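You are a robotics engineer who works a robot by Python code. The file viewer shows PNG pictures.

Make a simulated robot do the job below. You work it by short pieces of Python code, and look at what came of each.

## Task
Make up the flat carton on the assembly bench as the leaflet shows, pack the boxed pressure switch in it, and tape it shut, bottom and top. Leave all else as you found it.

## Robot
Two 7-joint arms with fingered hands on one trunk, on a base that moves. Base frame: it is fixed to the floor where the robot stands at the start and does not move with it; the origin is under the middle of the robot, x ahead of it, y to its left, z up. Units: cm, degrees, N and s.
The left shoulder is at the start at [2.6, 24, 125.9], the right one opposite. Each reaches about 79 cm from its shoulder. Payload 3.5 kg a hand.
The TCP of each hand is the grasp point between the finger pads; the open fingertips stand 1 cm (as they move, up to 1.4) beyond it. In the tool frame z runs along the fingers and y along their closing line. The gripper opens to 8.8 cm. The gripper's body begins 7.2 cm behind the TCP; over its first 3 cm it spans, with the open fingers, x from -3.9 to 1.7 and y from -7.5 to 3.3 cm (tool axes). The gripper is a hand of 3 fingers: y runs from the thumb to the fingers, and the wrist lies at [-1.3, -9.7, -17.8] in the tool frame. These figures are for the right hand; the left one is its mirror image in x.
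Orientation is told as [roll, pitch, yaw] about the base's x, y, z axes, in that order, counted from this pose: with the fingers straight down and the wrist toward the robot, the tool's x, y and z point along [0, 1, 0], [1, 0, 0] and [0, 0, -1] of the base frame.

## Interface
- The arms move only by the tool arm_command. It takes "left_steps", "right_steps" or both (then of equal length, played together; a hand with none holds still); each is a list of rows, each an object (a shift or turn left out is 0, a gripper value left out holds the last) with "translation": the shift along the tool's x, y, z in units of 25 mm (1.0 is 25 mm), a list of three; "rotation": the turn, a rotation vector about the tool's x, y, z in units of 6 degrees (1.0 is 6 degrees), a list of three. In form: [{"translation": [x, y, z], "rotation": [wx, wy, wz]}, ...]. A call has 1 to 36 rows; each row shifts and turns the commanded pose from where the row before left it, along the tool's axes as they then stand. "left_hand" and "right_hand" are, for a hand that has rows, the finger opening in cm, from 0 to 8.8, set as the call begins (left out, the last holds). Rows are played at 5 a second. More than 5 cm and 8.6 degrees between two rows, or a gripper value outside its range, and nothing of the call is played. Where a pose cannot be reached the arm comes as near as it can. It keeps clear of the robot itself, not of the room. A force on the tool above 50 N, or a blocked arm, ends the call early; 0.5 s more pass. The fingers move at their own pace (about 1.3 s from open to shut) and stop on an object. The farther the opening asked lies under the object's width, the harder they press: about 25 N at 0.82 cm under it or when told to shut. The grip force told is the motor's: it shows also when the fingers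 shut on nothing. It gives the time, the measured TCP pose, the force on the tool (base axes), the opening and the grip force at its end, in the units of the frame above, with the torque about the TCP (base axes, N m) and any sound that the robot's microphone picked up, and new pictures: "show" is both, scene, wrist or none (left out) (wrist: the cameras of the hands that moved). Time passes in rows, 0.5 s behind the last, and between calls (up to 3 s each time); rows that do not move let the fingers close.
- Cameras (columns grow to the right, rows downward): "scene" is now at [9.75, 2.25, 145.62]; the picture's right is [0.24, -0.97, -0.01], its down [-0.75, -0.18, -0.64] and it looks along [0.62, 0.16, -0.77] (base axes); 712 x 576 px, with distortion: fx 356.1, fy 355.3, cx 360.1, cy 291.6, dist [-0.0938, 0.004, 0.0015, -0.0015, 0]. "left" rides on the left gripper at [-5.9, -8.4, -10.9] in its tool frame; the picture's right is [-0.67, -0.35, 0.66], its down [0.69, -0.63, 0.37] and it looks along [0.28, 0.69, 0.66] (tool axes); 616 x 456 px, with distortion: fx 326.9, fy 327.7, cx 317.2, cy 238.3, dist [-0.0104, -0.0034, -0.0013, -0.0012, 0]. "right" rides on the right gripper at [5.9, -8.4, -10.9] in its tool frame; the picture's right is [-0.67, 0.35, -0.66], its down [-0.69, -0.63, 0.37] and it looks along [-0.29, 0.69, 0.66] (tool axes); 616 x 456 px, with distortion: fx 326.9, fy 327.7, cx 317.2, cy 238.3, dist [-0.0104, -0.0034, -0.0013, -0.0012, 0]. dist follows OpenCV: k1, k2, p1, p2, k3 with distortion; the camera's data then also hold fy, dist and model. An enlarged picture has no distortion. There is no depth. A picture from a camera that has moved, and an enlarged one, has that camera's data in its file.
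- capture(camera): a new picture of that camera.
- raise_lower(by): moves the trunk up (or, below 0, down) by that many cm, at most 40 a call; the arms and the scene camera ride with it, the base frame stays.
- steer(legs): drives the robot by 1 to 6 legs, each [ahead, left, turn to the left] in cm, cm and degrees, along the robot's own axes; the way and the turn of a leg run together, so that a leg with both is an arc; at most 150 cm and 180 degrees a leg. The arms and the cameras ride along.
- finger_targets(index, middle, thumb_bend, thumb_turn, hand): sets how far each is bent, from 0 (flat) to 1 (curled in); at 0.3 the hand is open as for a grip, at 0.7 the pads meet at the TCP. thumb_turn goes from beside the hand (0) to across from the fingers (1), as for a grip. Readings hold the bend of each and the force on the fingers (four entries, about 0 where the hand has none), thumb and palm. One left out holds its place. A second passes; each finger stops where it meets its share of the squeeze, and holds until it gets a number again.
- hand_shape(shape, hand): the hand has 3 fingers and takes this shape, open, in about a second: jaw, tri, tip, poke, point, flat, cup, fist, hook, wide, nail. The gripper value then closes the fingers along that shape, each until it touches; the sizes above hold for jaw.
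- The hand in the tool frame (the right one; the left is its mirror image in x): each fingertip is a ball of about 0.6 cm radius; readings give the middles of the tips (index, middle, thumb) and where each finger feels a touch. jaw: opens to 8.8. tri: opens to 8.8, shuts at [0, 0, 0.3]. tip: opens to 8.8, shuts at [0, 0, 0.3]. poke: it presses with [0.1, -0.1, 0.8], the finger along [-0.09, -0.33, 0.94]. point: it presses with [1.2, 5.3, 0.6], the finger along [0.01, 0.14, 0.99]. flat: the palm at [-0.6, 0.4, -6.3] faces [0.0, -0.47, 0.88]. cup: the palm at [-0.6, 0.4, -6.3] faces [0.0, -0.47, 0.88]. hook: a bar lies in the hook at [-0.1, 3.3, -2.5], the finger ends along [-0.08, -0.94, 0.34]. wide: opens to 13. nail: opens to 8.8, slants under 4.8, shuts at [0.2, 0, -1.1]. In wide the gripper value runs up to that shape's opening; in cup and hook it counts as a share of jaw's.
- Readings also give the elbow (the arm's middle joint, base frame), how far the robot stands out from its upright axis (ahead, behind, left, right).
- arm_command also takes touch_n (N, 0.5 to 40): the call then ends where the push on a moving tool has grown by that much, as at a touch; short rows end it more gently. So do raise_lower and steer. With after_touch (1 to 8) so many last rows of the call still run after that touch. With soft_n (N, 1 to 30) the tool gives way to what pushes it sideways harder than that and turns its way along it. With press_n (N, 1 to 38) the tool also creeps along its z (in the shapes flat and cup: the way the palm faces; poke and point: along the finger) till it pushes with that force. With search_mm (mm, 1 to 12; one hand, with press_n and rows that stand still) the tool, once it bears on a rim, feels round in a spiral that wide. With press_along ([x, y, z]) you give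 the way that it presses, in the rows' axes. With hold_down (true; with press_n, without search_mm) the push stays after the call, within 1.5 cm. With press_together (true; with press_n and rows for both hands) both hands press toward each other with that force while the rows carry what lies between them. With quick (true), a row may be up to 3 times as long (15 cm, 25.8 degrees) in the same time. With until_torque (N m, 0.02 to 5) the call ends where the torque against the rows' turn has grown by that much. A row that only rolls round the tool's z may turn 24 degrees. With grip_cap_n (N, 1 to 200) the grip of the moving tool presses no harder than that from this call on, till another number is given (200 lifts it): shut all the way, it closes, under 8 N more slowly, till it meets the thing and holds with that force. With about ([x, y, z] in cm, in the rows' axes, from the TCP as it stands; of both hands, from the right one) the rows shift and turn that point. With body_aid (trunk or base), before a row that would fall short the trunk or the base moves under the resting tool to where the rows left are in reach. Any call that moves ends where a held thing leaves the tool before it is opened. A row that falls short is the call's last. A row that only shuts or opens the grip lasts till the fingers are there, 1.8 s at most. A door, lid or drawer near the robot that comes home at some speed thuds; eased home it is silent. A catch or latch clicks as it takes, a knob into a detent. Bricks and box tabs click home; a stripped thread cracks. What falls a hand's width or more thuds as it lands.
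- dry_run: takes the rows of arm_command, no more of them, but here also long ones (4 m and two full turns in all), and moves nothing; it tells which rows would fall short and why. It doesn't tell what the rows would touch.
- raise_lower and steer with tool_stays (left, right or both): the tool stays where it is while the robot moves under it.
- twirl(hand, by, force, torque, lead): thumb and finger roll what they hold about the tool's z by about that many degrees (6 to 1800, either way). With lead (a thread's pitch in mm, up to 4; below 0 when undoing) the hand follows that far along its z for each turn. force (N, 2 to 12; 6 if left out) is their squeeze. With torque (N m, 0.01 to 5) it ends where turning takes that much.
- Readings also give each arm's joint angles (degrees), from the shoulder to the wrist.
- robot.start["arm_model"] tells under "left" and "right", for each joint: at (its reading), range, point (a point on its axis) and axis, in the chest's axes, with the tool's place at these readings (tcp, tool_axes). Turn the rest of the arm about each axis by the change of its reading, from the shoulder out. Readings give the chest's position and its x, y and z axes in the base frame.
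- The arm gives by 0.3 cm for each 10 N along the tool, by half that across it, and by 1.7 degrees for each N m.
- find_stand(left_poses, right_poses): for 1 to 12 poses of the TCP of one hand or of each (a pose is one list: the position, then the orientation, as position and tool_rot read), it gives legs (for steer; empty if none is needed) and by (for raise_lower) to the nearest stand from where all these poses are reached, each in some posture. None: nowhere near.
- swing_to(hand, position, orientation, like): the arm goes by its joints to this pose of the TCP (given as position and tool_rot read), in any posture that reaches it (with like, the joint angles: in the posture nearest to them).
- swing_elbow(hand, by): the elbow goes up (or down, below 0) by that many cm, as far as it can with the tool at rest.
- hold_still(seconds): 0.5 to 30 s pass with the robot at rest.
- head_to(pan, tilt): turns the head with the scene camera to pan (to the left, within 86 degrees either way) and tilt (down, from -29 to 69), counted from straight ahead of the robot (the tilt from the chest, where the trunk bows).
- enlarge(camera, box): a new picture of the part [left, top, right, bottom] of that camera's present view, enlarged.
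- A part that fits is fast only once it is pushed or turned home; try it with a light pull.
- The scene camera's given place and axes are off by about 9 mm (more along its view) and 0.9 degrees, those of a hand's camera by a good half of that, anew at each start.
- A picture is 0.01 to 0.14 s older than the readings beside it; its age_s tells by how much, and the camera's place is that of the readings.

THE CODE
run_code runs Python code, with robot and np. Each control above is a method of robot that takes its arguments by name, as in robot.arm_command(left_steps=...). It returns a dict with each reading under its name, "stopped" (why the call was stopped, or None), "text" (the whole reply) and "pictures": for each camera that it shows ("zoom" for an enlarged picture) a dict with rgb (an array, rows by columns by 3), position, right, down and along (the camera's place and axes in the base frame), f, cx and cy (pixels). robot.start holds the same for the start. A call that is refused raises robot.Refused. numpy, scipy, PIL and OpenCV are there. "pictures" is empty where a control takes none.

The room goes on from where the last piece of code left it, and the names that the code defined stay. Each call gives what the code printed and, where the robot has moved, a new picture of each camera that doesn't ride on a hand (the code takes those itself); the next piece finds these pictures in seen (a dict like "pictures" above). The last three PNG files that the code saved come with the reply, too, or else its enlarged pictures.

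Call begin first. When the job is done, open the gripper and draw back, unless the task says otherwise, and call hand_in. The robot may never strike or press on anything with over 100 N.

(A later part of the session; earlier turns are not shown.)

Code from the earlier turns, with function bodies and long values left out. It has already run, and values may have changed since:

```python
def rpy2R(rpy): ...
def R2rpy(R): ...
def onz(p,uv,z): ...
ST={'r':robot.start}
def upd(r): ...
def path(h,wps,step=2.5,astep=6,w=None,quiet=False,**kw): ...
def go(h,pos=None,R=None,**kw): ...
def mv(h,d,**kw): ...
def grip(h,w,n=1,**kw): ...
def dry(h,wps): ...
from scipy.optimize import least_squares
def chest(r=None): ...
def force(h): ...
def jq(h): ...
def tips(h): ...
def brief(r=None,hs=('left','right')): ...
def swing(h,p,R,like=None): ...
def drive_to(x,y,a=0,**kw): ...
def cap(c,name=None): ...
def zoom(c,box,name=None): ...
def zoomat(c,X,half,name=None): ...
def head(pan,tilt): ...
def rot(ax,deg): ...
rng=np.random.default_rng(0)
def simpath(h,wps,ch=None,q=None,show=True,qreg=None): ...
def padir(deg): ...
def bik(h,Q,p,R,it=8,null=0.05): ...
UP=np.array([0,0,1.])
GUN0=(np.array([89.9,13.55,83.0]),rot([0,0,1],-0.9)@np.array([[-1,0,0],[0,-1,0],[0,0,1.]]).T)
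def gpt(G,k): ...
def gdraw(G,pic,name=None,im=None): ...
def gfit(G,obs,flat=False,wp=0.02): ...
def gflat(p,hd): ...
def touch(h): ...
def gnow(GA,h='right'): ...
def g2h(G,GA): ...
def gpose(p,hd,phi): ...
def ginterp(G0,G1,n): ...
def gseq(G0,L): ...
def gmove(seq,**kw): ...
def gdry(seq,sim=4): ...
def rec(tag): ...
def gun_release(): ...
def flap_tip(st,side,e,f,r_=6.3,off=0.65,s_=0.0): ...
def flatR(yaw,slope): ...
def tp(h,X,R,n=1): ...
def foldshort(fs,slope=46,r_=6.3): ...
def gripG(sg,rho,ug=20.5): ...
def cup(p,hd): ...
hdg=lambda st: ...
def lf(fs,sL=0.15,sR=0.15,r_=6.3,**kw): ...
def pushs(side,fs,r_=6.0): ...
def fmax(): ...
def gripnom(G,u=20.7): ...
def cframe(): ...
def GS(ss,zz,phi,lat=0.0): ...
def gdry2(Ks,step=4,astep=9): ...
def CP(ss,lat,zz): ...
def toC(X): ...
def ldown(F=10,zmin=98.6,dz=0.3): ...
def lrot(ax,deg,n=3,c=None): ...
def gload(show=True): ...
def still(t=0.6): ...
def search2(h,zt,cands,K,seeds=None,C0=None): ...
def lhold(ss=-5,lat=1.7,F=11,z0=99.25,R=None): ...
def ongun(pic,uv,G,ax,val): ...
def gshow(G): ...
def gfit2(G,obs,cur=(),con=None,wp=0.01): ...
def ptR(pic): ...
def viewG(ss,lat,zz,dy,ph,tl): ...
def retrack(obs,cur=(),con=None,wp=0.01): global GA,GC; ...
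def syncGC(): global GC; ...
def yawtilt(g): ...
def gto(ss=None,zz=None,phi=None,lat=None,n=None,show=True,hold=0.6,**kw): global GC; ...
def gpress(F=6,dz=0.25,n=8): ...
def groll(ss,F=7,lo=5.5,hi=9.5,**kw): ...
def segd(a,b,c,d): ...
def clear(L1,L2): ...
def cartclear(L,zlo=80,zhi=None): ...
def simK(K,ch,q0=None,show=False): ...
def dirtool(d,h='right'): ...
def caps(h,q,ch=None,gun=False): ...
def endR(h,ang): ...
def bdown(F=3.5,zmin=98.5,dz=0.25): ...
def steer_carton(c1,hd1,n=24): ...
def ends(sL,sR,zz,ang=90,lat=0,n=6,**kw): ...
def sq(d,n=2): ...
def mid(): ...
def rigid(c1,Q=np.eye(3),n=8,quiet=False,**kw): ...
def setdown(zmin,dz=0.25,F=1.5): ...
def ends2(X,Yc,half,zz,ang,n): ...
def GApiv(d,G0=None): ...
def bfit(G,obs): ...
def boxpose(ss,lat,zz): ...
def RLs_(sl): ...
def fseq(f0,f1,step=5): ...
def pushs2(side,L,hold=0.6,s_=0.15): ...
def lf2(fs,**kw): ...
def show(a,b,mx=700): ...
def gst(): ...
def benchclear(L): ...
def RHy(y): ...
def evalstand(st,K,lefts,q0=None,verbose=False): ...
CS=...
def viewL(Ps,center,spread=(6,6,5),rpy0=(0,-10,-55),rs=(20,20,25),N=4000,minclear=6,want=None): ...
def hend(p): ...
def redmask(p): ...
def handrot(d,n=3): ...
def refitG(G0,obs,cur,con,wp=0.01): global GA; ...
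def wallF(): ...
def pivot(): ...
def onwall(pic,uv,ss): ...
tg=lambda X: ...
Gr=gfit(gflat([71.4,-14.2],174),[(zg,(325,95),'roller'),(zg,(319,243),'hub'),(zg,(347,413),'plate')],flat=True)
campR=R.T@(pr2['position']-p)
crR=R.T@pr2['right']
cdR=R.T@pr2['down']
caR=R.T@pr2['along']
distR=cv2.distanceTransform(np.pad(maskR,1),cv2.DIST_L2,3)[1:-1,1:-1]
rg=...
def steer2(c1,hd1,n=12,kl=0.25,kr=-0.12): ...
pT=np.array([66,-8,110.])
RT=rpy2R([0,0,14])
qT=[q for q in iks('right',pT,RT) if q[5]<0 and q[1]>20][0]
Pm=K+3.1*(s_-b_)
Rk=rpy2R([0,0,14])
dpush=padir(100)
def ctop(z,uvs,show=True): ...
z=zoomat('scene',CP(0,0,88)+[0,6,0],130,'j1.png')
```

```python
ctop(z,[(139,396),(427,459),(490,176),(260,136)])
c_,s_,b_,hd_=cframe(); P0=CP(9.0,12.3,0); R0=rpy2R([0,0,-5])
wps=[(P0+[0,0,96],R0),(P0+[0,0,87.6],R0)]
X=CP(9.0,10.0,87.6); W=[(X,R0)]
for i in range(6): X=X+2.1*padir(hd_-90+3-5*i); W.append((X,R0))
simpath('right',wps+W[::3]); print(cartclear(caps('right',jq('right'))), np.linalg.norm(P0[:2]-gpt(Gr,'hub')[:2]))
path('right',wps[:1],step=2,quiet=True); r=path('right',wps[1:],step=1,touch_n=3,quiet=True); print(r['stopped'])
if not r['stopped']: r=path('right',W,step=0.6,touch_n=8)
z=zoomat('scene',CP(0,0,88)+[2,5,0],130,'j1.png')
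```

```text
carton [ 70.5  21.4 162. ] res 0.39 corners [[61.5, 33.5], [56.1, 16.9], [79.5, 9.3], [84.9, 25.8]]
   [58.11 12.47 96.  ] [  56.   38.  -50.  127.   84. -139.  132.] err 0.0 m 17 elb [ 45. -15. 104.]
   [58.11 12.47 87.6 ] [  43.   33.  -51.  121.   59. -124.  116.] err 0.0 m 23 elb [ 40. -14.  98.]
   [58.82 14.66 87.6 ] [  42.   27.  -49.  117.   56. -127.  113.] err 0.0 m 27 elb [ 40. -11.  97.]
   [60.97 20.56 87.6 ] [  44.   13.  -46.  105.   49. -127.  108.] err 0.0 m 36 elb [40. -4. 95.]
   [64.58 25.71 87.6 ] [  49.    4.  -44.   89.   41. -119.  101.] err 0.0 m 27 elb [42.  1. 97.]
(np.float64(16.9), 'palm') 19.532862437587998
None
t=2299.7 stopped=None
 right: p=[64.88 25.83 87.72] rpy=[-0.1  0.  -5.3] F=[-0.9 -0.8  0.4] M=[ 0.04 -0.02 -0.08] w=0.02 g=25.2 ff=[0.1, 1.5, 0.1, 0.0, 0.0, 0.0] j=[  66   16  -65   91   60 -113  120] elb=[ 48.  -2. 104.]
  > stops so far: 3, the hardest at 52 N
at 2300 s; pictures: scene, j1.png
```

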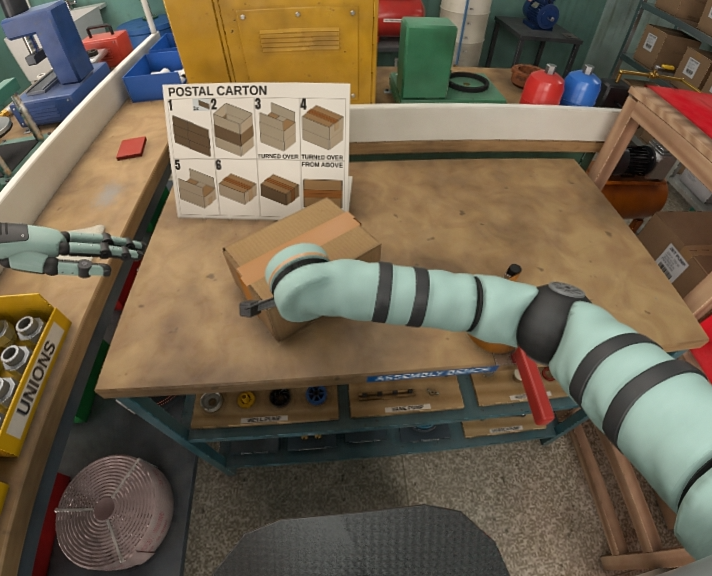

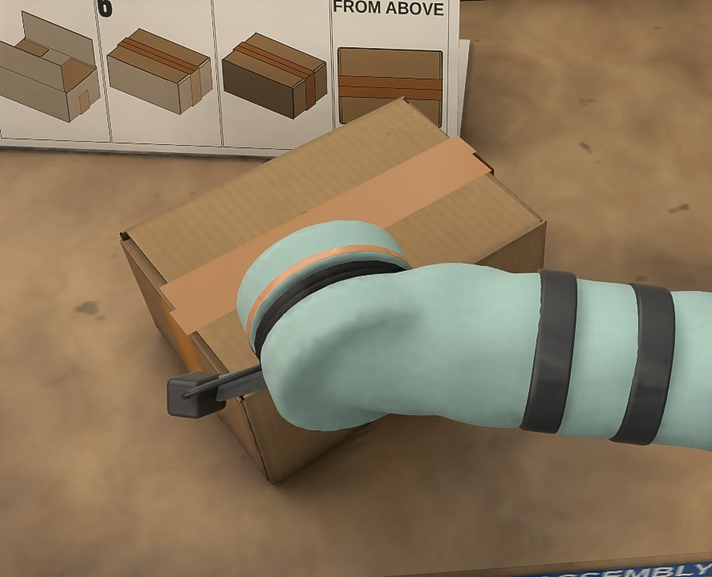

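```python
mv('right',[-1.5,-1.0,0],step=1,quiet=True); mv('right',[0,0,10],step=1.5,quiet=True); go('right',[70,-2,99],rpy2R([0,0,20]),quiet=True)
ctop(z,[(122,234),(241,397),(546,222),(404,97)])
Wc=CP(-12.4,0,85.5); c,C=chest(); PP=[];RS=[];info=[]; RESV=[]
for k in range(60000):
    R_=rpy2R([rng.uniform(-20,55),rng.uniform(-40,30),rng.uniform(0,100)]); cpos=np.array([rng.uniform(68,90),rng.uniform(-20,5),rng.uniform(94,110)]); p_=cpos-R_@campR; d=R_.T@(Wc-cpos)
    if d@caR<5: continue
    u=317+327*(d@crR)/(d@caR); v=238+327*(d@cdR)/(d@caR)
    if not(0<u<615 and 0<v<455) or distR[int(v),int(u)]<110: continue
    cs=(-12.4-toC(cpos)[0])/np.linalg.norm(d)
    if cs<0.5 or p_[2]<92 or np.linalg.norm(d)>32: continue
    PP.append(C.T@(p_-c)); RS.append(C.T@R_); info.append((round(cs,2),R2rpy(R_).round(0),p_.round(0),round(u),round(v),p_,R_))
    if len(PP)>600: break
Q,e,P=bik('right',np.tile(jq('right'),(len(PP),1)),np.array(PP),np.array(RS),it=40)
mg=np.minimum(np.minimum(Q-rg[:,0],rg[:,1]-Q).min(1),np.minimum(np.abs(Q[:,5])-15,Q[:,3]-28))
ok=np.nonzero((e<0.3)&(mg>12)&(Q[:,5]<0))[0]; print(len(PP),len(ok))
for i in sorted(ok,key=lambda i:-info[i][0])[:6]:
    L=caps('right',Q[i],(c,C)); print('  ',len(RESV),info[i][:5],Q[i].round(0),round(mg[i]),cartclear(L),benchclear(L[:4])); RESV.append((info[i][5],info[i][6],Q[i]))
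z=zoomat('scene',CP(0,0,88),130,'j1.png')
```

```text
carton [ 76.4  28.  123.4] res 0.51 corners [[76.9, 43.0], [62.4, 33.4], [76.0, 12.9], [90.5, 22.5]]
601 0
at 2305 s; pictures: scene, j1.png
```

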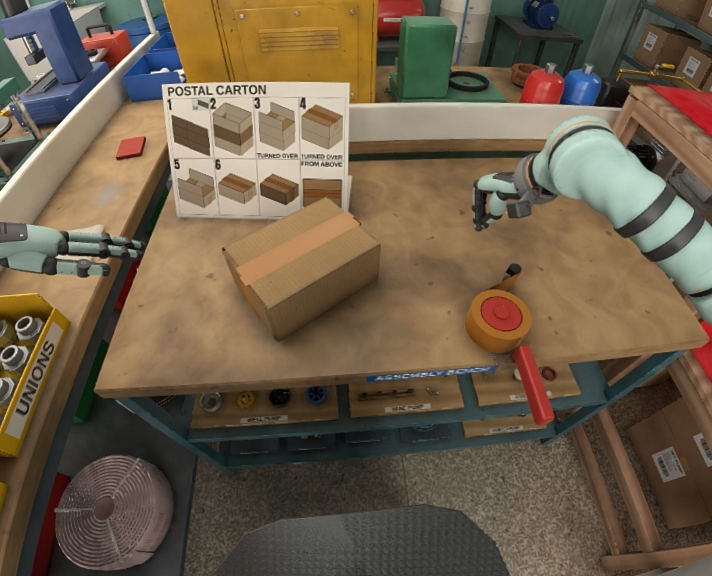

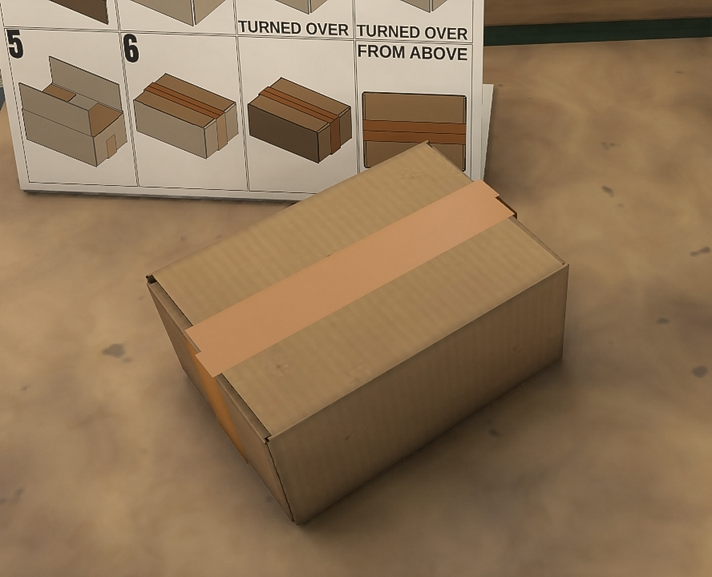

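```python
c_,s_,b_,hd_=cframe(); P0=CP(-16.0,5.8,0); R0=rpy2R([0,0,25])
wps=[(P0+[0,0,96],R0),(P0+[0,0,87.6],R0)]
X=CP(-13.6,5.8,87.6); W=[(X,R0)]
for i in range(6): X=X+2.05*padir(hd_+2-5*i); W.append((X,rpy2R([0,0,25-2.5*(i+1)])))
simpath('right',wps+W[::3])
path('right',wps[:1],step=2,quiet=True); r=path('right',wps[1:],step=1,touch_n=3,quiet=True); print(r['stopped'])
if not r['stopped']: r=path('right',W,step=0.6,touch_n=8)
mv('right',[0.3,-2,0],step=1,quiet=True); mv('right',[0,0,8],step=1.5,quiet=True); go('right',[74,6,96],rpy2R([10,-10,60]))
z=zoomat('scene',CP(0,0,88)+[-3,8,0],130,'j1.png'); pr2=cap('right','r.png')
```

```text
[80.42 11.43 96.  ] [ 65.  26. -31.  68.  68. -85.  35.] err 0.0 m 49 elb [ 48.  -8. 107.]
   [80.42 11.43 87.6 ] [ 58.  21. -29.  62.  58. -74.  27.] err 0.0 m 44 elb [ 47.  -7. 103.]
   [79.09 13.43 87.6 ] [ 57.  18. -28.  66.  56. -77.  30.] err 0.0 m 41 elb [ 46.  -6. 102.]
   [75.99 18.72 87.6 ] [ 53.  10. -27.  73.  44. -86.  47.] err 0.0 m 33 elb [45. -2. 99.]
   [74.36 24.63 87.6 ] [ 55.   0. -27.  69.  33. -91.  60.] err 0.0 m 23 elb [44.  3. 99.]
None
t=2317.6 stopped=None
 right: p=[74.38 24.49 87.62] rpy=[-0.1 -0.4 10.3] F=[ 0.4 -2.  -0.5] M=[0.02 0.02 0.02] w=0.02 g=11.2 ff=[0.4, 0.0, 0.0, 0.0, 0.9, 0.0] j=[ 63  12 -47  70  47 -87  73] elb=[ 47.  -1. 103.]
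  > stops so far: 3, the hardest at 52 N
t=2322.7 stopped=None
 right: p=[73.83  6.11 96.12] rpy=[ 10.  -10.1  59.7] F=[-0.2  0.5  0.4] M=[ 0.02 -0.02  0.07] w=0.02 g=24.9 ff=[0.0, 0.0, 0.0, 0.0, 0.0, 0.1] j=[ 54  38 -21  73 111 -89  -8] elb=[ 44. -15. 104.]
  > stops so far: 3, the hardest at 52 N
at 2323 s; pictures: scene, j1.png, r.png
```

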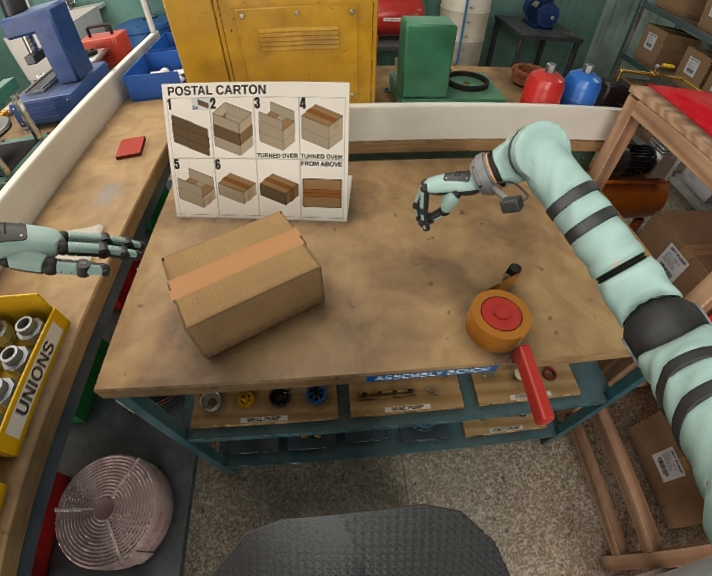

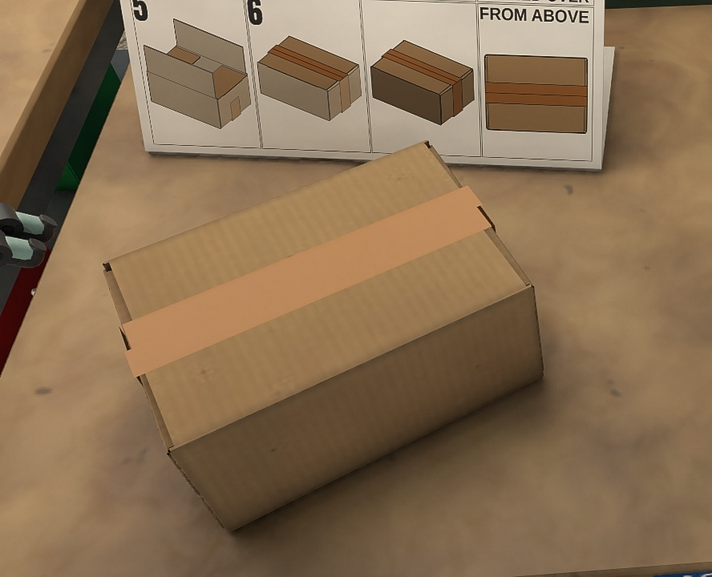

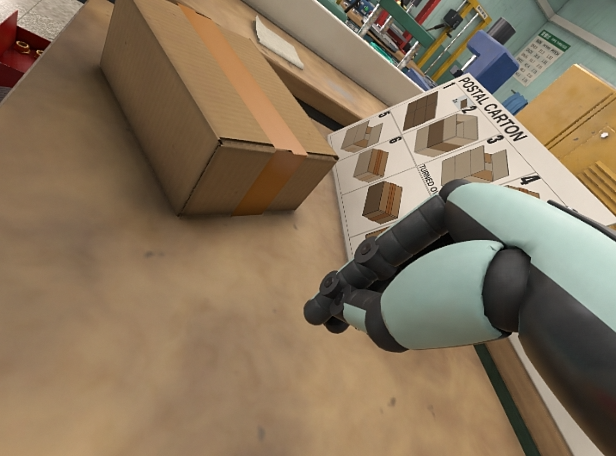

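```python
ctop(z,[(104,265),(168,453),(534,286),(428,142)])
go('right',[75,17,93],rpy2R([18,-8,62]))
pr2=cap('right','r.png'); zr=zoomat('right',CP(-12.4,0,86),110,'r2.png')
zs=zoom('scene',[155,75,365,230],'leaf.png')
```

```text
carton [ 73.1  39.  117.2] res 0.42 corners [[75.2, 53.9], [59.8, 45.9], [71.0, 24.1], [86.5, 32.0]]
t=2324.2 stopped=None
 right: p=[75.08 17.05 93.05] rpy=[18.3 -7.8 61.8] F=[-0.2  0.5 -0.4] M=[ 0.01  0.01 -0.01] w=0.02 g=25.2 ff=[0.0, 0.1, 0.0, 0.0, 0.0, 0.0] j=[ 65  22 -27  52 109 -87 -11] elb=[ 48.  -6. 106.]
  > stops so far: 3, the hardest at 52 N
at 2324 s; pictures: scene, r.png, r2.png, leaf.png
```

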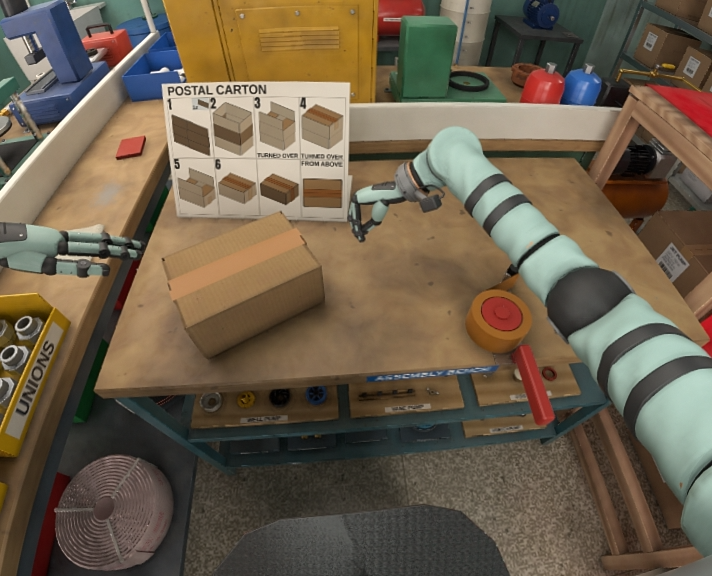

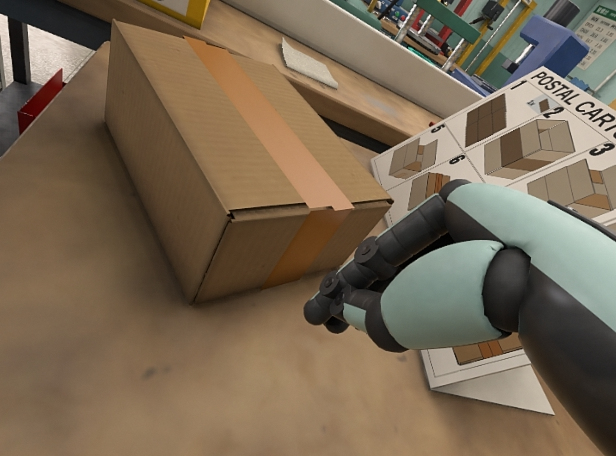

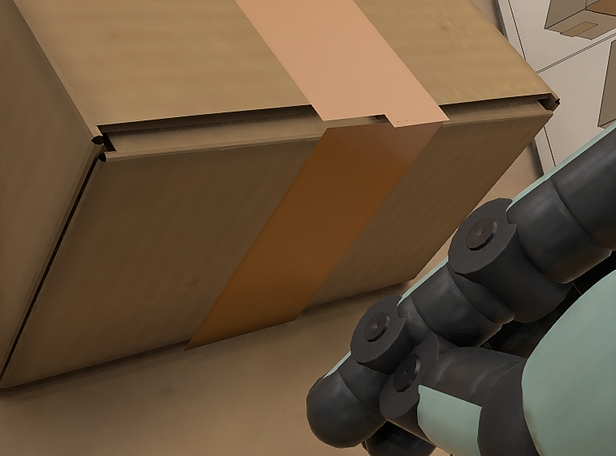

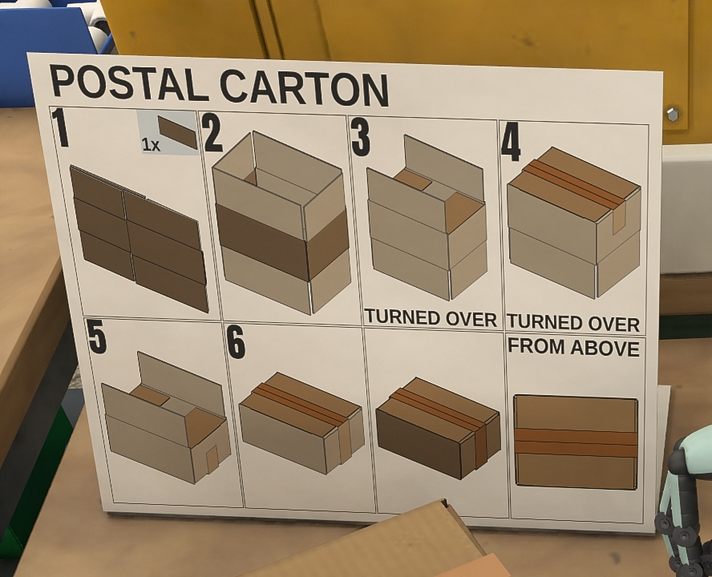

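```python
print(GUN0 if 'GUN0' in globals() else None)
go('right',[64,0,100],rpy2R([0,0,70]),w=6,quiet=True)
go('left',[48,55,110],None,quiet=True)
drive_to(17,6,0); head(-8,46); brief()
z=zoomat('scene',gpt(Gr,'hub')+[-3,0,-1],110,'gun.png'); gdraw(Gr,z,'d.png')
Xp=gpt(Gr,[3.65,20,-0.1])
q=simpath('right',[(Xp+[0,0,8],rpy2R([0,0,87])),(Xp,rpy2R([0,0,87])),([61,-12,82.9],rpy2R([0,0,95])),([72,-16,82.9],rpy2R([0,0,118])),([72,-16,94],rpy2R([0,0,118])),([72,-16,96],rpy2R([0,0,30])),([72,-16,94],rpy2R([0,0,-62])),([72,-16,82.9],rpy2R([0,0,-62])),([80,-13,82.9],rpy2R([0,0,-30])),([86,-6.3,82.9],rpy2R([0,0,-1]))])
```

```text
(array([89.9 , 13.55, 83.  ]), array([[-1.  , -0.02,  0.  ],
       [ 0.02, -1.  ,  0.  ],
       [ 0.  ,  0.  ,  1.  ]]))
base (array([16.88,  5.33]), 0.09999999999999964) None
t=2330.8 stopped=None
 left: p=[ 49.88  38.8  109.88] rpy=[  0.2   1.7 -57. ] F=[-0.3 -0.8  0.6] M=[-0.01  0.01 -0.01] w=0.0 g=0.1 ff=[0.0, 0.0, 0.0, 0.0, 0.0, 0.0] j=[ 53 128 -47 128 159 -57 -33] elb=[ 19.  55. 134.]
 right: p=[ 65.6  -16.23  99.97] rpy=[-0.1  0.1 70. ] F=[-0.1 -0.2 -0.2] M=[ 0.05 -0.02  0.02] w=6.21 g=0.1 ff=[0.1, 0.1, 0.0, 0.0, 0.0, 0.1] j=[ 46  56 -20 102 118 -98   1] elb=[ 41. -40. 107.]
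  > stops so far: 3, the hardest at 52 N
   [52.1  -8.74 90.9 ] [ 29.  49. -25. 125. 107. -95.  -2.] err 0.0 m 19 elb [ 35. -39. 100.]
   [52.1  -8.74 82.9 ] [ 20.  42. -28. 117.  96. -90. -15.] err 0.0 m 27 elb [ 32. -37.  96.]
   [ 61.  -12.   82.9] [ 33.  40. -26.  93. 110. -98. -32.] err 0.0 m 51 elb [ 38. -35.  98.]
   [ 72.  -16.   82.9] [  62.   26.  -23.   34.  118. -123.  -68.] err 0.0 m 32 elb [ 49. -25. 105.]
   [ 72. -16.  94.] [  65.   34.  -25.   51.  137. -137.  -43.] err 0.0 m 27 elb [ 50. -29. 108.]
   [ 72. -16.  96.] [ 43.  41. -16. 100.  81. -98.  35.] err 0.0 m 44 elb [ 42. -35. 101.]
   [ 72. -16.  94.] [  47.   -0.   -1.   90.   28. -151.  120.] err 0.0 m 13 elb [ 43. -15.  96.]
   [ 72.  -16.   82.9] [  39.    5.  -11.   81.   21. -128.  119.] err 0.0 m 28 elb [ 40. -18.  94.]
   [ 80.  -13.   82.9] [ 49.  14. -21.  67.  26. -96.  86.] err 0.0 m 37 elb [ 45. -21.  98.]
   [86.  -6.3 82.9] [ 64.  10. -24.  38.  33. -64.  47.] err 0.0 m 33 elb [ 49. -17. 104.]
at 2331 s; pictures: scene, gun.png, d.png
```

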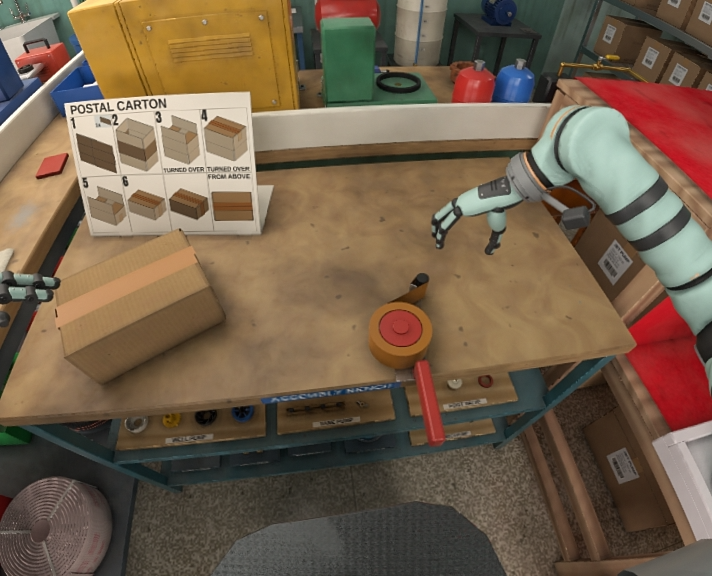

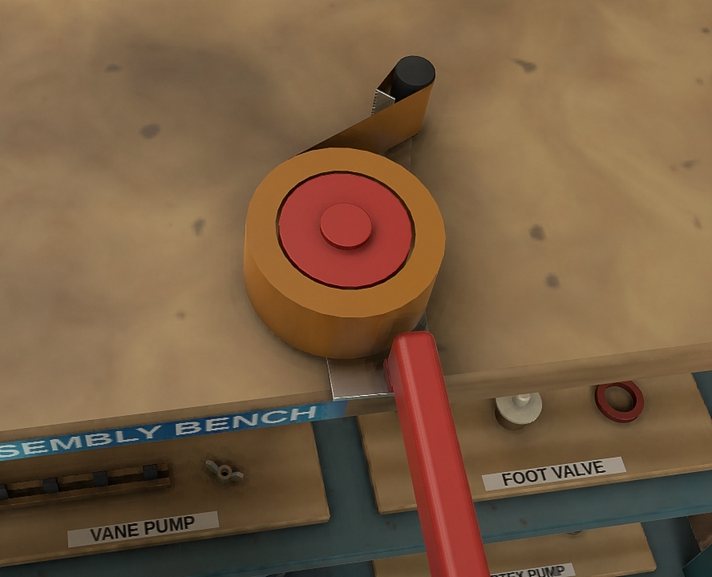

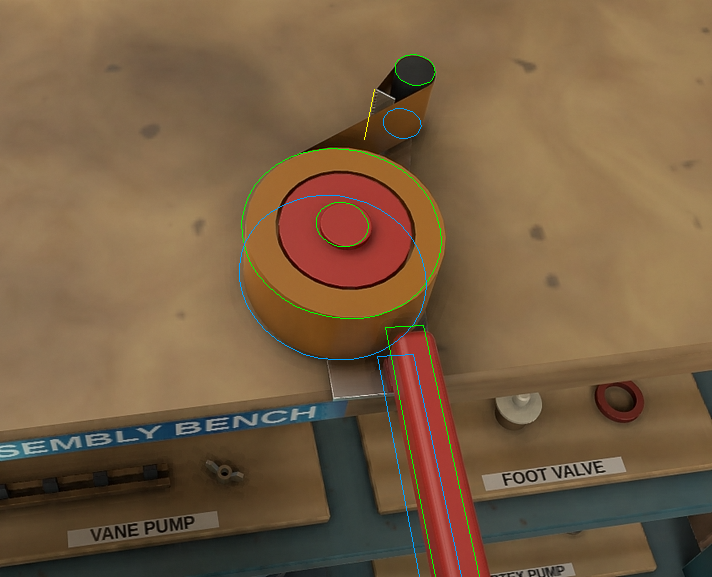

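```python
Gr=gfit(Gr,[(z,(414,72),'roller'),(z,(345,224),'hub'),(z,(333,398),'plate')],flat=True)
ghd=lambda G:np.degrees(np.arctan2(G[1][1,1],G[1][0,1]))%360
AX=np.array([5.0,9.4,0]); PIN=np.array([3.5,20,-0.1])
def gax(a,hd): g=gflat([0,0],hd); return gflat(np.array(a)[:2]-(g[1]@AX)[:2],hd)
def pinch(G,sg): return (gpt(G,PIN),rpy2R([0,0,ghd(G)-90 if sg>0 else ghd(G)-270]))
a0=gpt(Gr,AX); a1=gpt(GUN0,AX); h0=ghd(Gr); h1=ghd(GUN0); print(a0,h0,a1,h1)
# straight L then arc radius r
t0=padir(h0-180)[:2]; n0=padir(h0-90)[:2]; n1=padir(h1-90)[:2]
L,rr=np.linalg.solve(np.c_[t0,n0-n1],(a1-a0)[:2]); print(L,rr)
def gpath(hd): return gax(a0[:2]+t0*L+rr*(n0-padir(hd-90)[:2]),hd)
Gs=[gax(a0[:2]+t0*L*k/3,h0) for k in (1,2,3)]+[gpath(h) for h in np.linspace(h0,208,6)[1:]]
p0,R0=pinch(Gr,1); simpath('right',[(p0,R0)]+[pinch(g,1) for g in Gs[2::2]]+[pinch(Gs[-1],1)]+[pinch(gpath(h),-1) for h in (208,230,250,h1)][:0])
print([pinch(gpath(h),-1)[0].round(1) for h in (208,230,250,h1)],[gpath(h)[0].round(1) for h in (208,230,250,h1)])
path('right',[(p0+[0,0,8],R0)],w=5.5,step=2,quiet=True); r=path('right',[(p0,R0)],step=1,touch_n=3)
zg=zoomat('scene',p0+[4,0,0],110,'gun.png'); pr2=cap('right','r.png')
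```

```text
gun [ 71.8  -13.46  83.  ] [[0.054, 0.999, 0.0], [-0.999, 0.054, 0.0], [0.0, -0.0, 1.0]] res [0.13 0.25 0.12] d [-0.08 -0.04 -0.   -0.   -0.   -0.12]
[62.68 -7.96 83.  ] 176.88931081345314 [84.75  4.23 83.  ] 269.1
8.510896522295624 12.873616422253592
   [52.02 -8.88 82.9 ] [ 20.  42. -27. 118.  96. -90. -15.] err 0.0 m 26 elb [ 31. -37.  96.]
   [60.52 -9.35 82.9 ] [ 32.  38. -27.  98. 102. -93. -23.] err 0.0 m 46 elb [ 37. -34.  97.]
   [ 63.75 -11.47  82.9 ] [  39.   36.  -27.   84.  113. -103.  -37.] err 0.0 m 51 elb [ 41. -33.  99.]
   [ 67.37 -12.85  82.9 ] [  48.   32.  -27.   65.  120. -115.  -50.] err 0.0 m 44 elb [ 45. -30. 101.]
   [ 69.27 -13.24  82.9 ] [  54.   28.  -26.   53.  121. -121.  -57.] err 0.0 m 43 elb [ 47. -27. 102.]
[array([ 69.3, -13.2,  82.9]), array([ 76.1, -12.9,  82.9]), array([ 81.8, -10.4,  82.9]), array([86.1, -6.4, 82.9])] [array([88.6, -6.9, 83. ]), array([91.6,  0.1, 83. ]), array([91.9,  7.2, 83. ]), array([89.9, 13.6, 83. ])]
t=2336.7 stopped=None
 right: p=[51.84 -8.78 82.79] rpy=[ 0.2  0.1 86.8] F=[-0.2 -0.1 -0.6] M=[-0.   -0.02  0.02] w=5.66 g=0.1 ff=[0.1, 0.0, 0.0, 0.0, 0.0, 0.1] j=[ 19  42 -27 118  96 -90 -15] elb=[ 31. -37.  96.]
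  > stops so far: 3, the hardest at 52 N
at 2337 s; pictures: scene, gun.png, r.png
```

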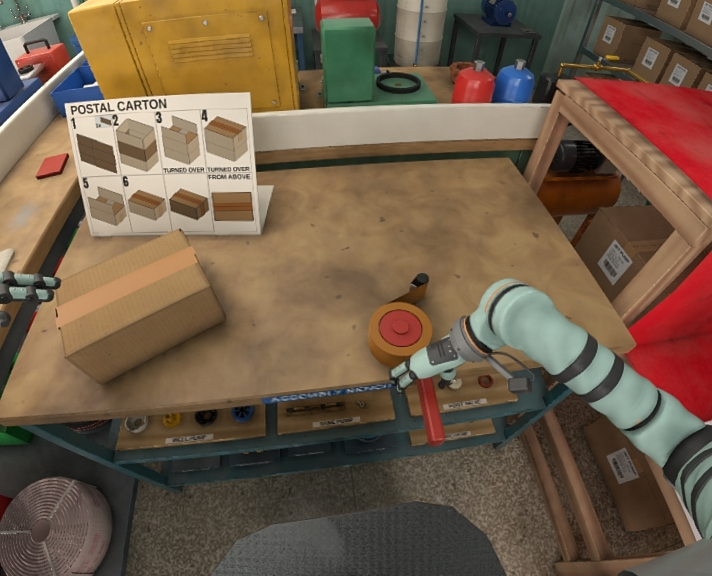

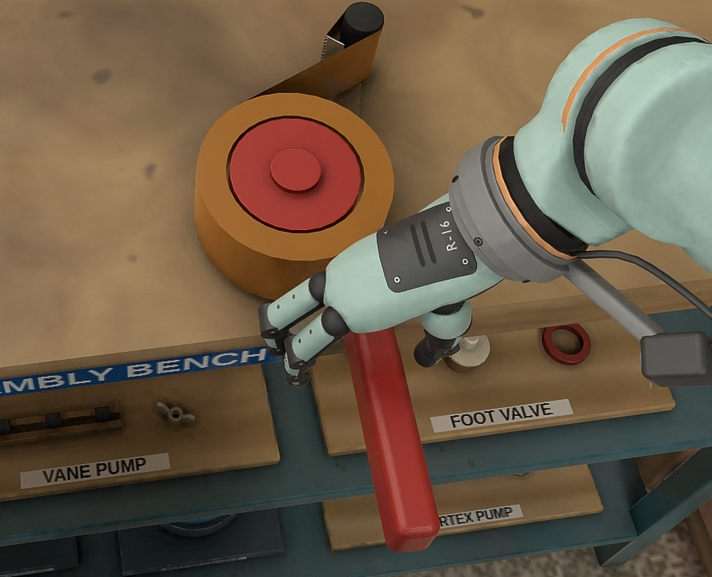

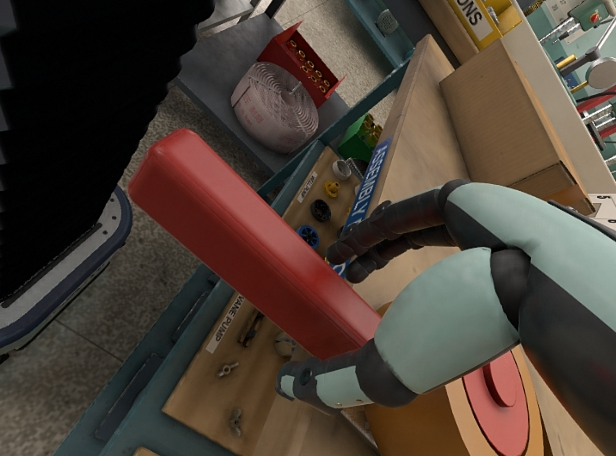

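```python
grip('right',0,n=5)
path('right',[pinch(g,1) for g in Gs[:3]],step=0.7,astep=3)
zg=zoomat('scene',gpt(Gs[2],'hub'),110,'gun0.png'); gdraw(Gs[2],zg,'gun0.png')
if ST['r']['right_finger forces'][4]>5:
    path('right',[pinch(g,1) for g in Gs[3:]],step=0.7,astep=2.5)
zg=zoomat('scene',gpt(Gs[-1],'hub'),110,'gun.png'); gdraw(Gs[-1],zg,'d.png')
```

```text
t=2339.3 stopped=None
 right: p=[51.87 -8.78 82.77] rpy=[ 0.2  0.1 86.7] F=[ 1.6 -0.3 -0.2] M=[ 0.01 -0.   -0.04] w=1.02 g=24.1 ff=[15.8, 8.7, 0.1, 0.0, 25.0, 0.1] j=[ 19  42 -27 118  96 -90 -15] elb=[ 31. -37.  96.]
  > stops so far: 3, the hardest at 52 N
t=2342.6 stopped=None
 right: p=[60.54 -9.33 82.76] rpy=[ 0.  -0.2 87. ] F=[-0.5  0.7 -1.3] M=[-0.03 -0.01  0.08] w=0.96 g=25.2 ff=[14.5, 14.1, 0.0, 0.0, 26.8, 0.1] j=[ 31  38 -27  99 102 -93 -23] elb=[ 37. -34.  97.]
  > stops so far: 3, the hardest at 52 N
t=2346.2 stopped=None
 right: p=[ 69.32 -13.11  83.04] rpy=[ -0.5   0.  117.9] F=[-0.8 -0.6 -1.4] M=[ 0.02 -0.   -0.05] w=0.9 g=24.9 ff=[15.0, 10.6, 0.0, 0.0, 26.2, 0.1] j=[  55   31  -31   55  124 -117  -58] elb=[ 47. -28. 103.]
  > stops so far: 3, the hardest at 52 N
at 2346 s; pictures: scene, gun0.png, gun.png, d.png
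```

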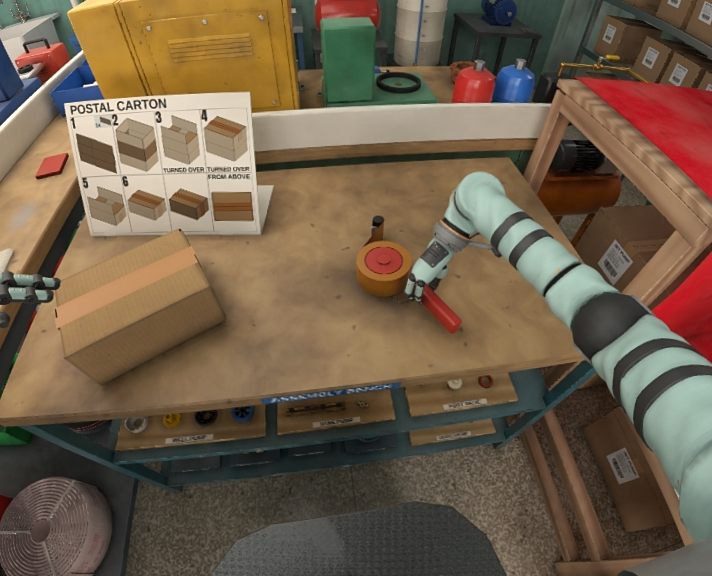

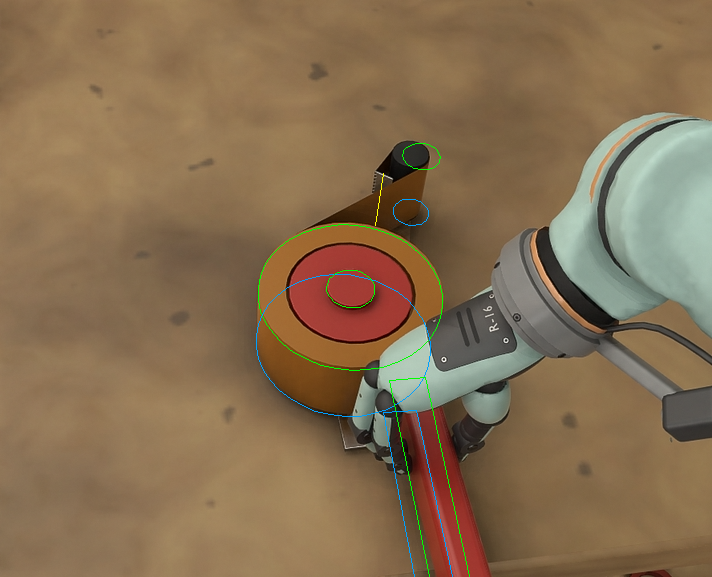

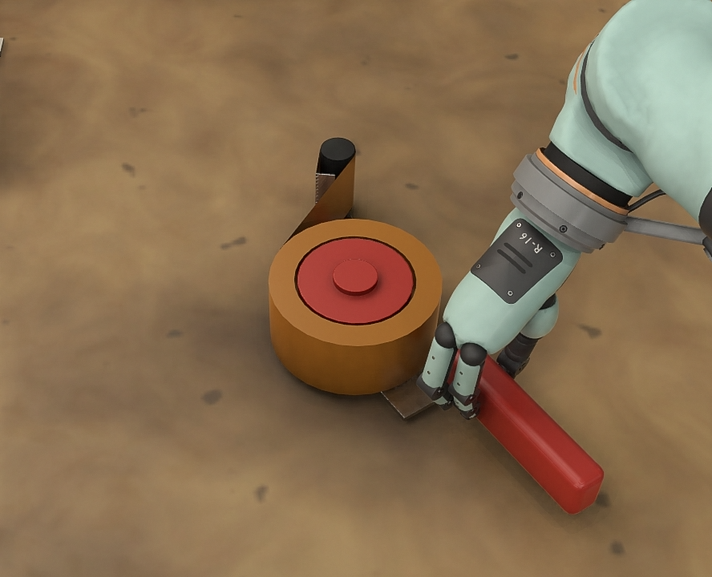

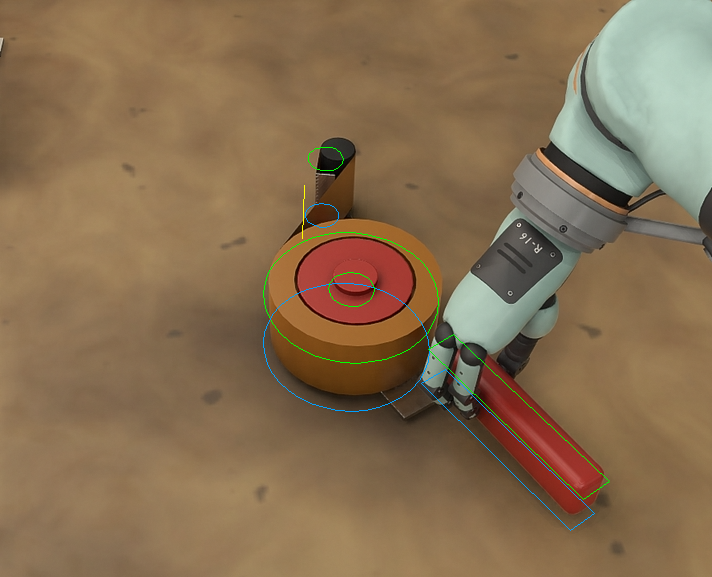

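```python
grip('right',5.5,n=4,quiet=True); r=mv('right',[0,0,10],step=1.2,quiet=True)
path('right',[([68,-16,96],rpy2R([0,0,60])),([68,-18,96],rpy2R([0,0,0])),([69,-16,95],rpy2R([0,0,-55]))])
zg=zoomat('scene',gpt(Gs[-1],'hub'),110,'gun.png'); gdraw(Gs[-1],zg,'d.png')
```

```text
t=2357.1 stopped=None
 right: p=[ 68.95 -15.95  95.2 ] rpy=[  0.   -0.5 -55.2] F=[-0.1 -0.2  0.1] M=[-0.05  0.04  0.  ] w=5.61 g=0.0 ff=[0.1, 0.0, 0.1, 0.1, 0.0, 0.0] j=[  67   48  -59  104  101 -146  172] elb=[ 48. -34. 112.]
  > stops so far: 3, the hardest at 52 N
at 2357 s; pictures: scene, gun.png, d.png
```

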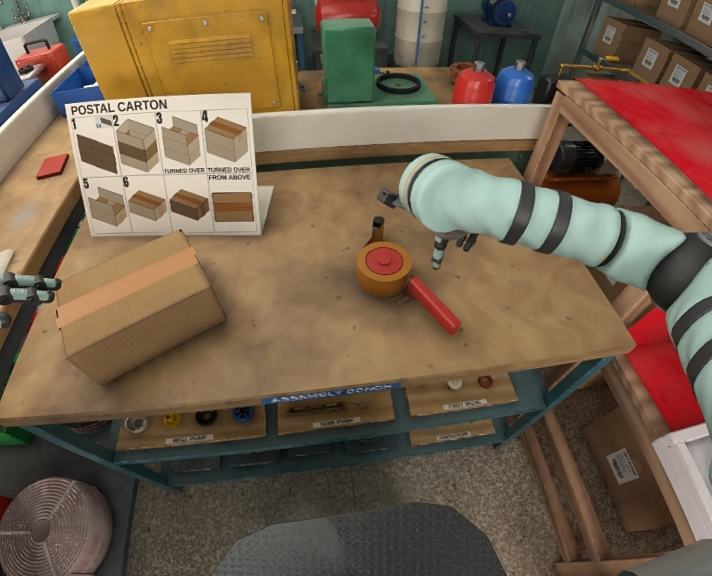

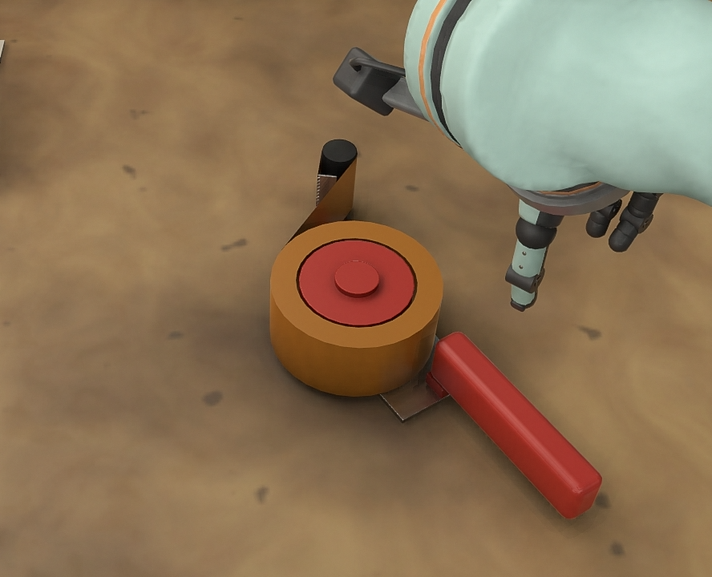

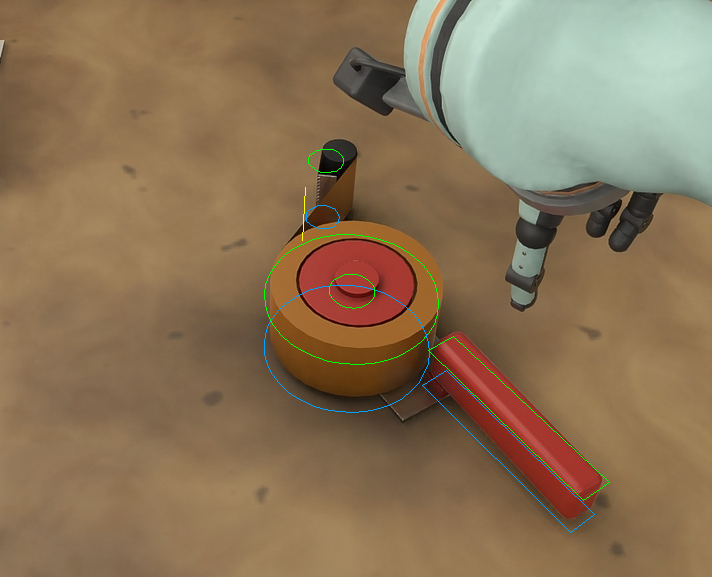

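```python
G1=gfit(Gs[-1],[(zg,(340,151),'roller'),(zg,(356,277),'hub'),(zg,(403,420),'plate')],flat=True); h0=ghd(G1); print(h0)
upd(robot.swing_elbow(hand='right',by=-8)); brief(hs=('right',))
a0=gpt(G1,AX); t0=padir(h0-180)[:2]; n0=padir(h0-90)[:2]
L,rr=np.linalg.solve(np.c_[t0,n0-n1],(a1-a0)[:2]); print(L,rr)
Gs=[gax(a0[:2]+t0*L*f_+rr*(n0-padir(h0+(h1-h0)*f_-90)[:2]),h0+(h1-h0)*f_) for f_ in np.linspace(0,1,11)[1:]]
p0,R0=pinch(G1,-1); wps=[(p0+[0,0,8],R0),(p0,R0)]+[pinch(g,-1) for g in Gs]
simpath('right',wps[:2]+wps[3::2]); r=dry('right',wps); print([g[0].round(1) for g in Gs[1::2]])
```

```text
gun [89.54 -8.12 83.  ] [[-0.413, 0.911, 0.0], [-0.911, -0.413, 0.0], [0.0, -0.0, 1.0]] res [0.11 0.23 0.12] d [ 0.97 -1.19  0.    0.    0.   -3.58]
204.41706093357172
t=2357.8 stopped=None
 right: p=[ 68.94 -15.92  95.19] rpy=[  0.1  -0.3 -55. ] F=[-0.6  0.5 -0.3] M=[-0.05  0.01  0.  ] w=5.61 g=0.1 ff=[0.1, 0.0, 0.0, 0.0, 0.1, 0.1] j=[  66   48  -57  104  102 -148  172] elb=[ 48. -34. 111.]
  > right hand out of reach, approached as far as the arm can: row 1
  > stops so far: 3, the hardest at 52 N
-2.84430732907841 14.373948044087141
   [ 69.88 -13.2   90.9 ] [ 100.   41. -108.   92.  106. -102.  172.] err 0.01 m 0 elb [ 52. -26. 124.]
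   [ 69.88 -13.2   82.9 ] [  89.   36. -106.   84.   96.  -99.  172.] err 0.0 m 0 elb [ 52. -25. 117.]
   [ 73.66 -13.65  82.9 ] [ 80.  38. -93.  80.  81. -98. 153.] err 0.0 m 19 elb [ 51. -27. 113.]
   [ 77.37 -13.14  82.9 ] [ 74.  37. -82.  73.  69. -91. 130.] err 0.0 m 42 elb [ 51. -28. 111.]
   [ 80.81 -11.69  82.9 ] [ 70.  33. -72.  64.  60. -80. 107.] err 0.0 m 56 elb [ 50. -26. 108.]
   [83.78 -9.4  82.9 ] [ 69.  27. -64.  53.  55. -69.  83.] err 0.0 m 50 elb [ 50. -23. 107.]
   [86.09 -6.39 82.9 ] [ 71.  18. -56.  38.  55. -57.  57.] err 0.0 m 36 elb [ 51. -19. 107.]
12 every row is in reach
right fingertips at the last pose, as now bent (base frame): [[88.8, 11.9, 82.3], [89.1, 10.4, 82.3], [82.2, 10.2, 82.4]]
[array([91.7, -4.3, 83. ]), array([92.8,  0. , 83. ]), array([92.9,  4.6, 83. ]), array([92. ,  9.2, 83. ]), array([89.9, 13.6, 83. ])]
at 2358 s; pictures: scene
```

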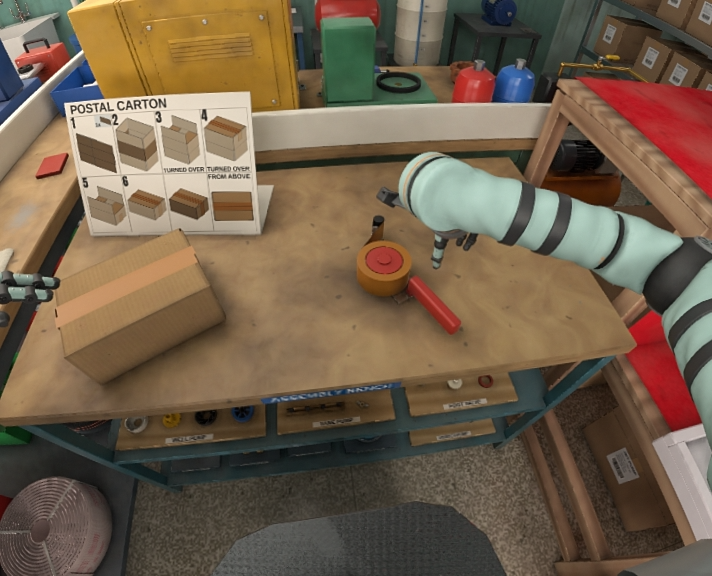

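```python
path('right',[(p0+[0,0,7],rpy2R([0,0,-52])),(p0+[0,0,5],R0)],step=1.5,astep=4)
r=path('right',[(p0,R0)],step=1,touch_n=3)
zg=zoomat('scene',p0+[4,0,0],110,'gun.png'); pr2=cap('right','r.png')
```

```text
t=2360.2 stopped=None
 right: p=[ 69.9  -13.36  87.78] rpy=[ -0.1   0.1 -65.6] F=[ 0.1 -0.4  0.4] M=[ 0.    0.02 -0.03] w=5.61 g=0.0 ff=[0.0, 0.0, 0.0, 0.0, 0.0, 0.1] j=[ 100   38 -114   90  103  -95  172] elb=[ 52. -25. 123.]
  > stops so far: 3, the hardest at 52 N
t=2362.6 stopped=None
 right: p=[ 69.8  -13.09  82.93] rpy=[ -0.2   0.  -65.6] F=[-0.5 -0.3  0.2] M=[ 0.01  0.05 -0.01] w=5.61 g=0.0 ff=[0.0, 0.0, 0.0, 0.1, 0.0, 0.0] j=[  94   34 -115   85   98  -92  172] elb=[ 53. -24. 120.]
  > stops so far: 3, the hardest at 52 N
at 2363 s; pictures: scene, gun.png, r.png
```

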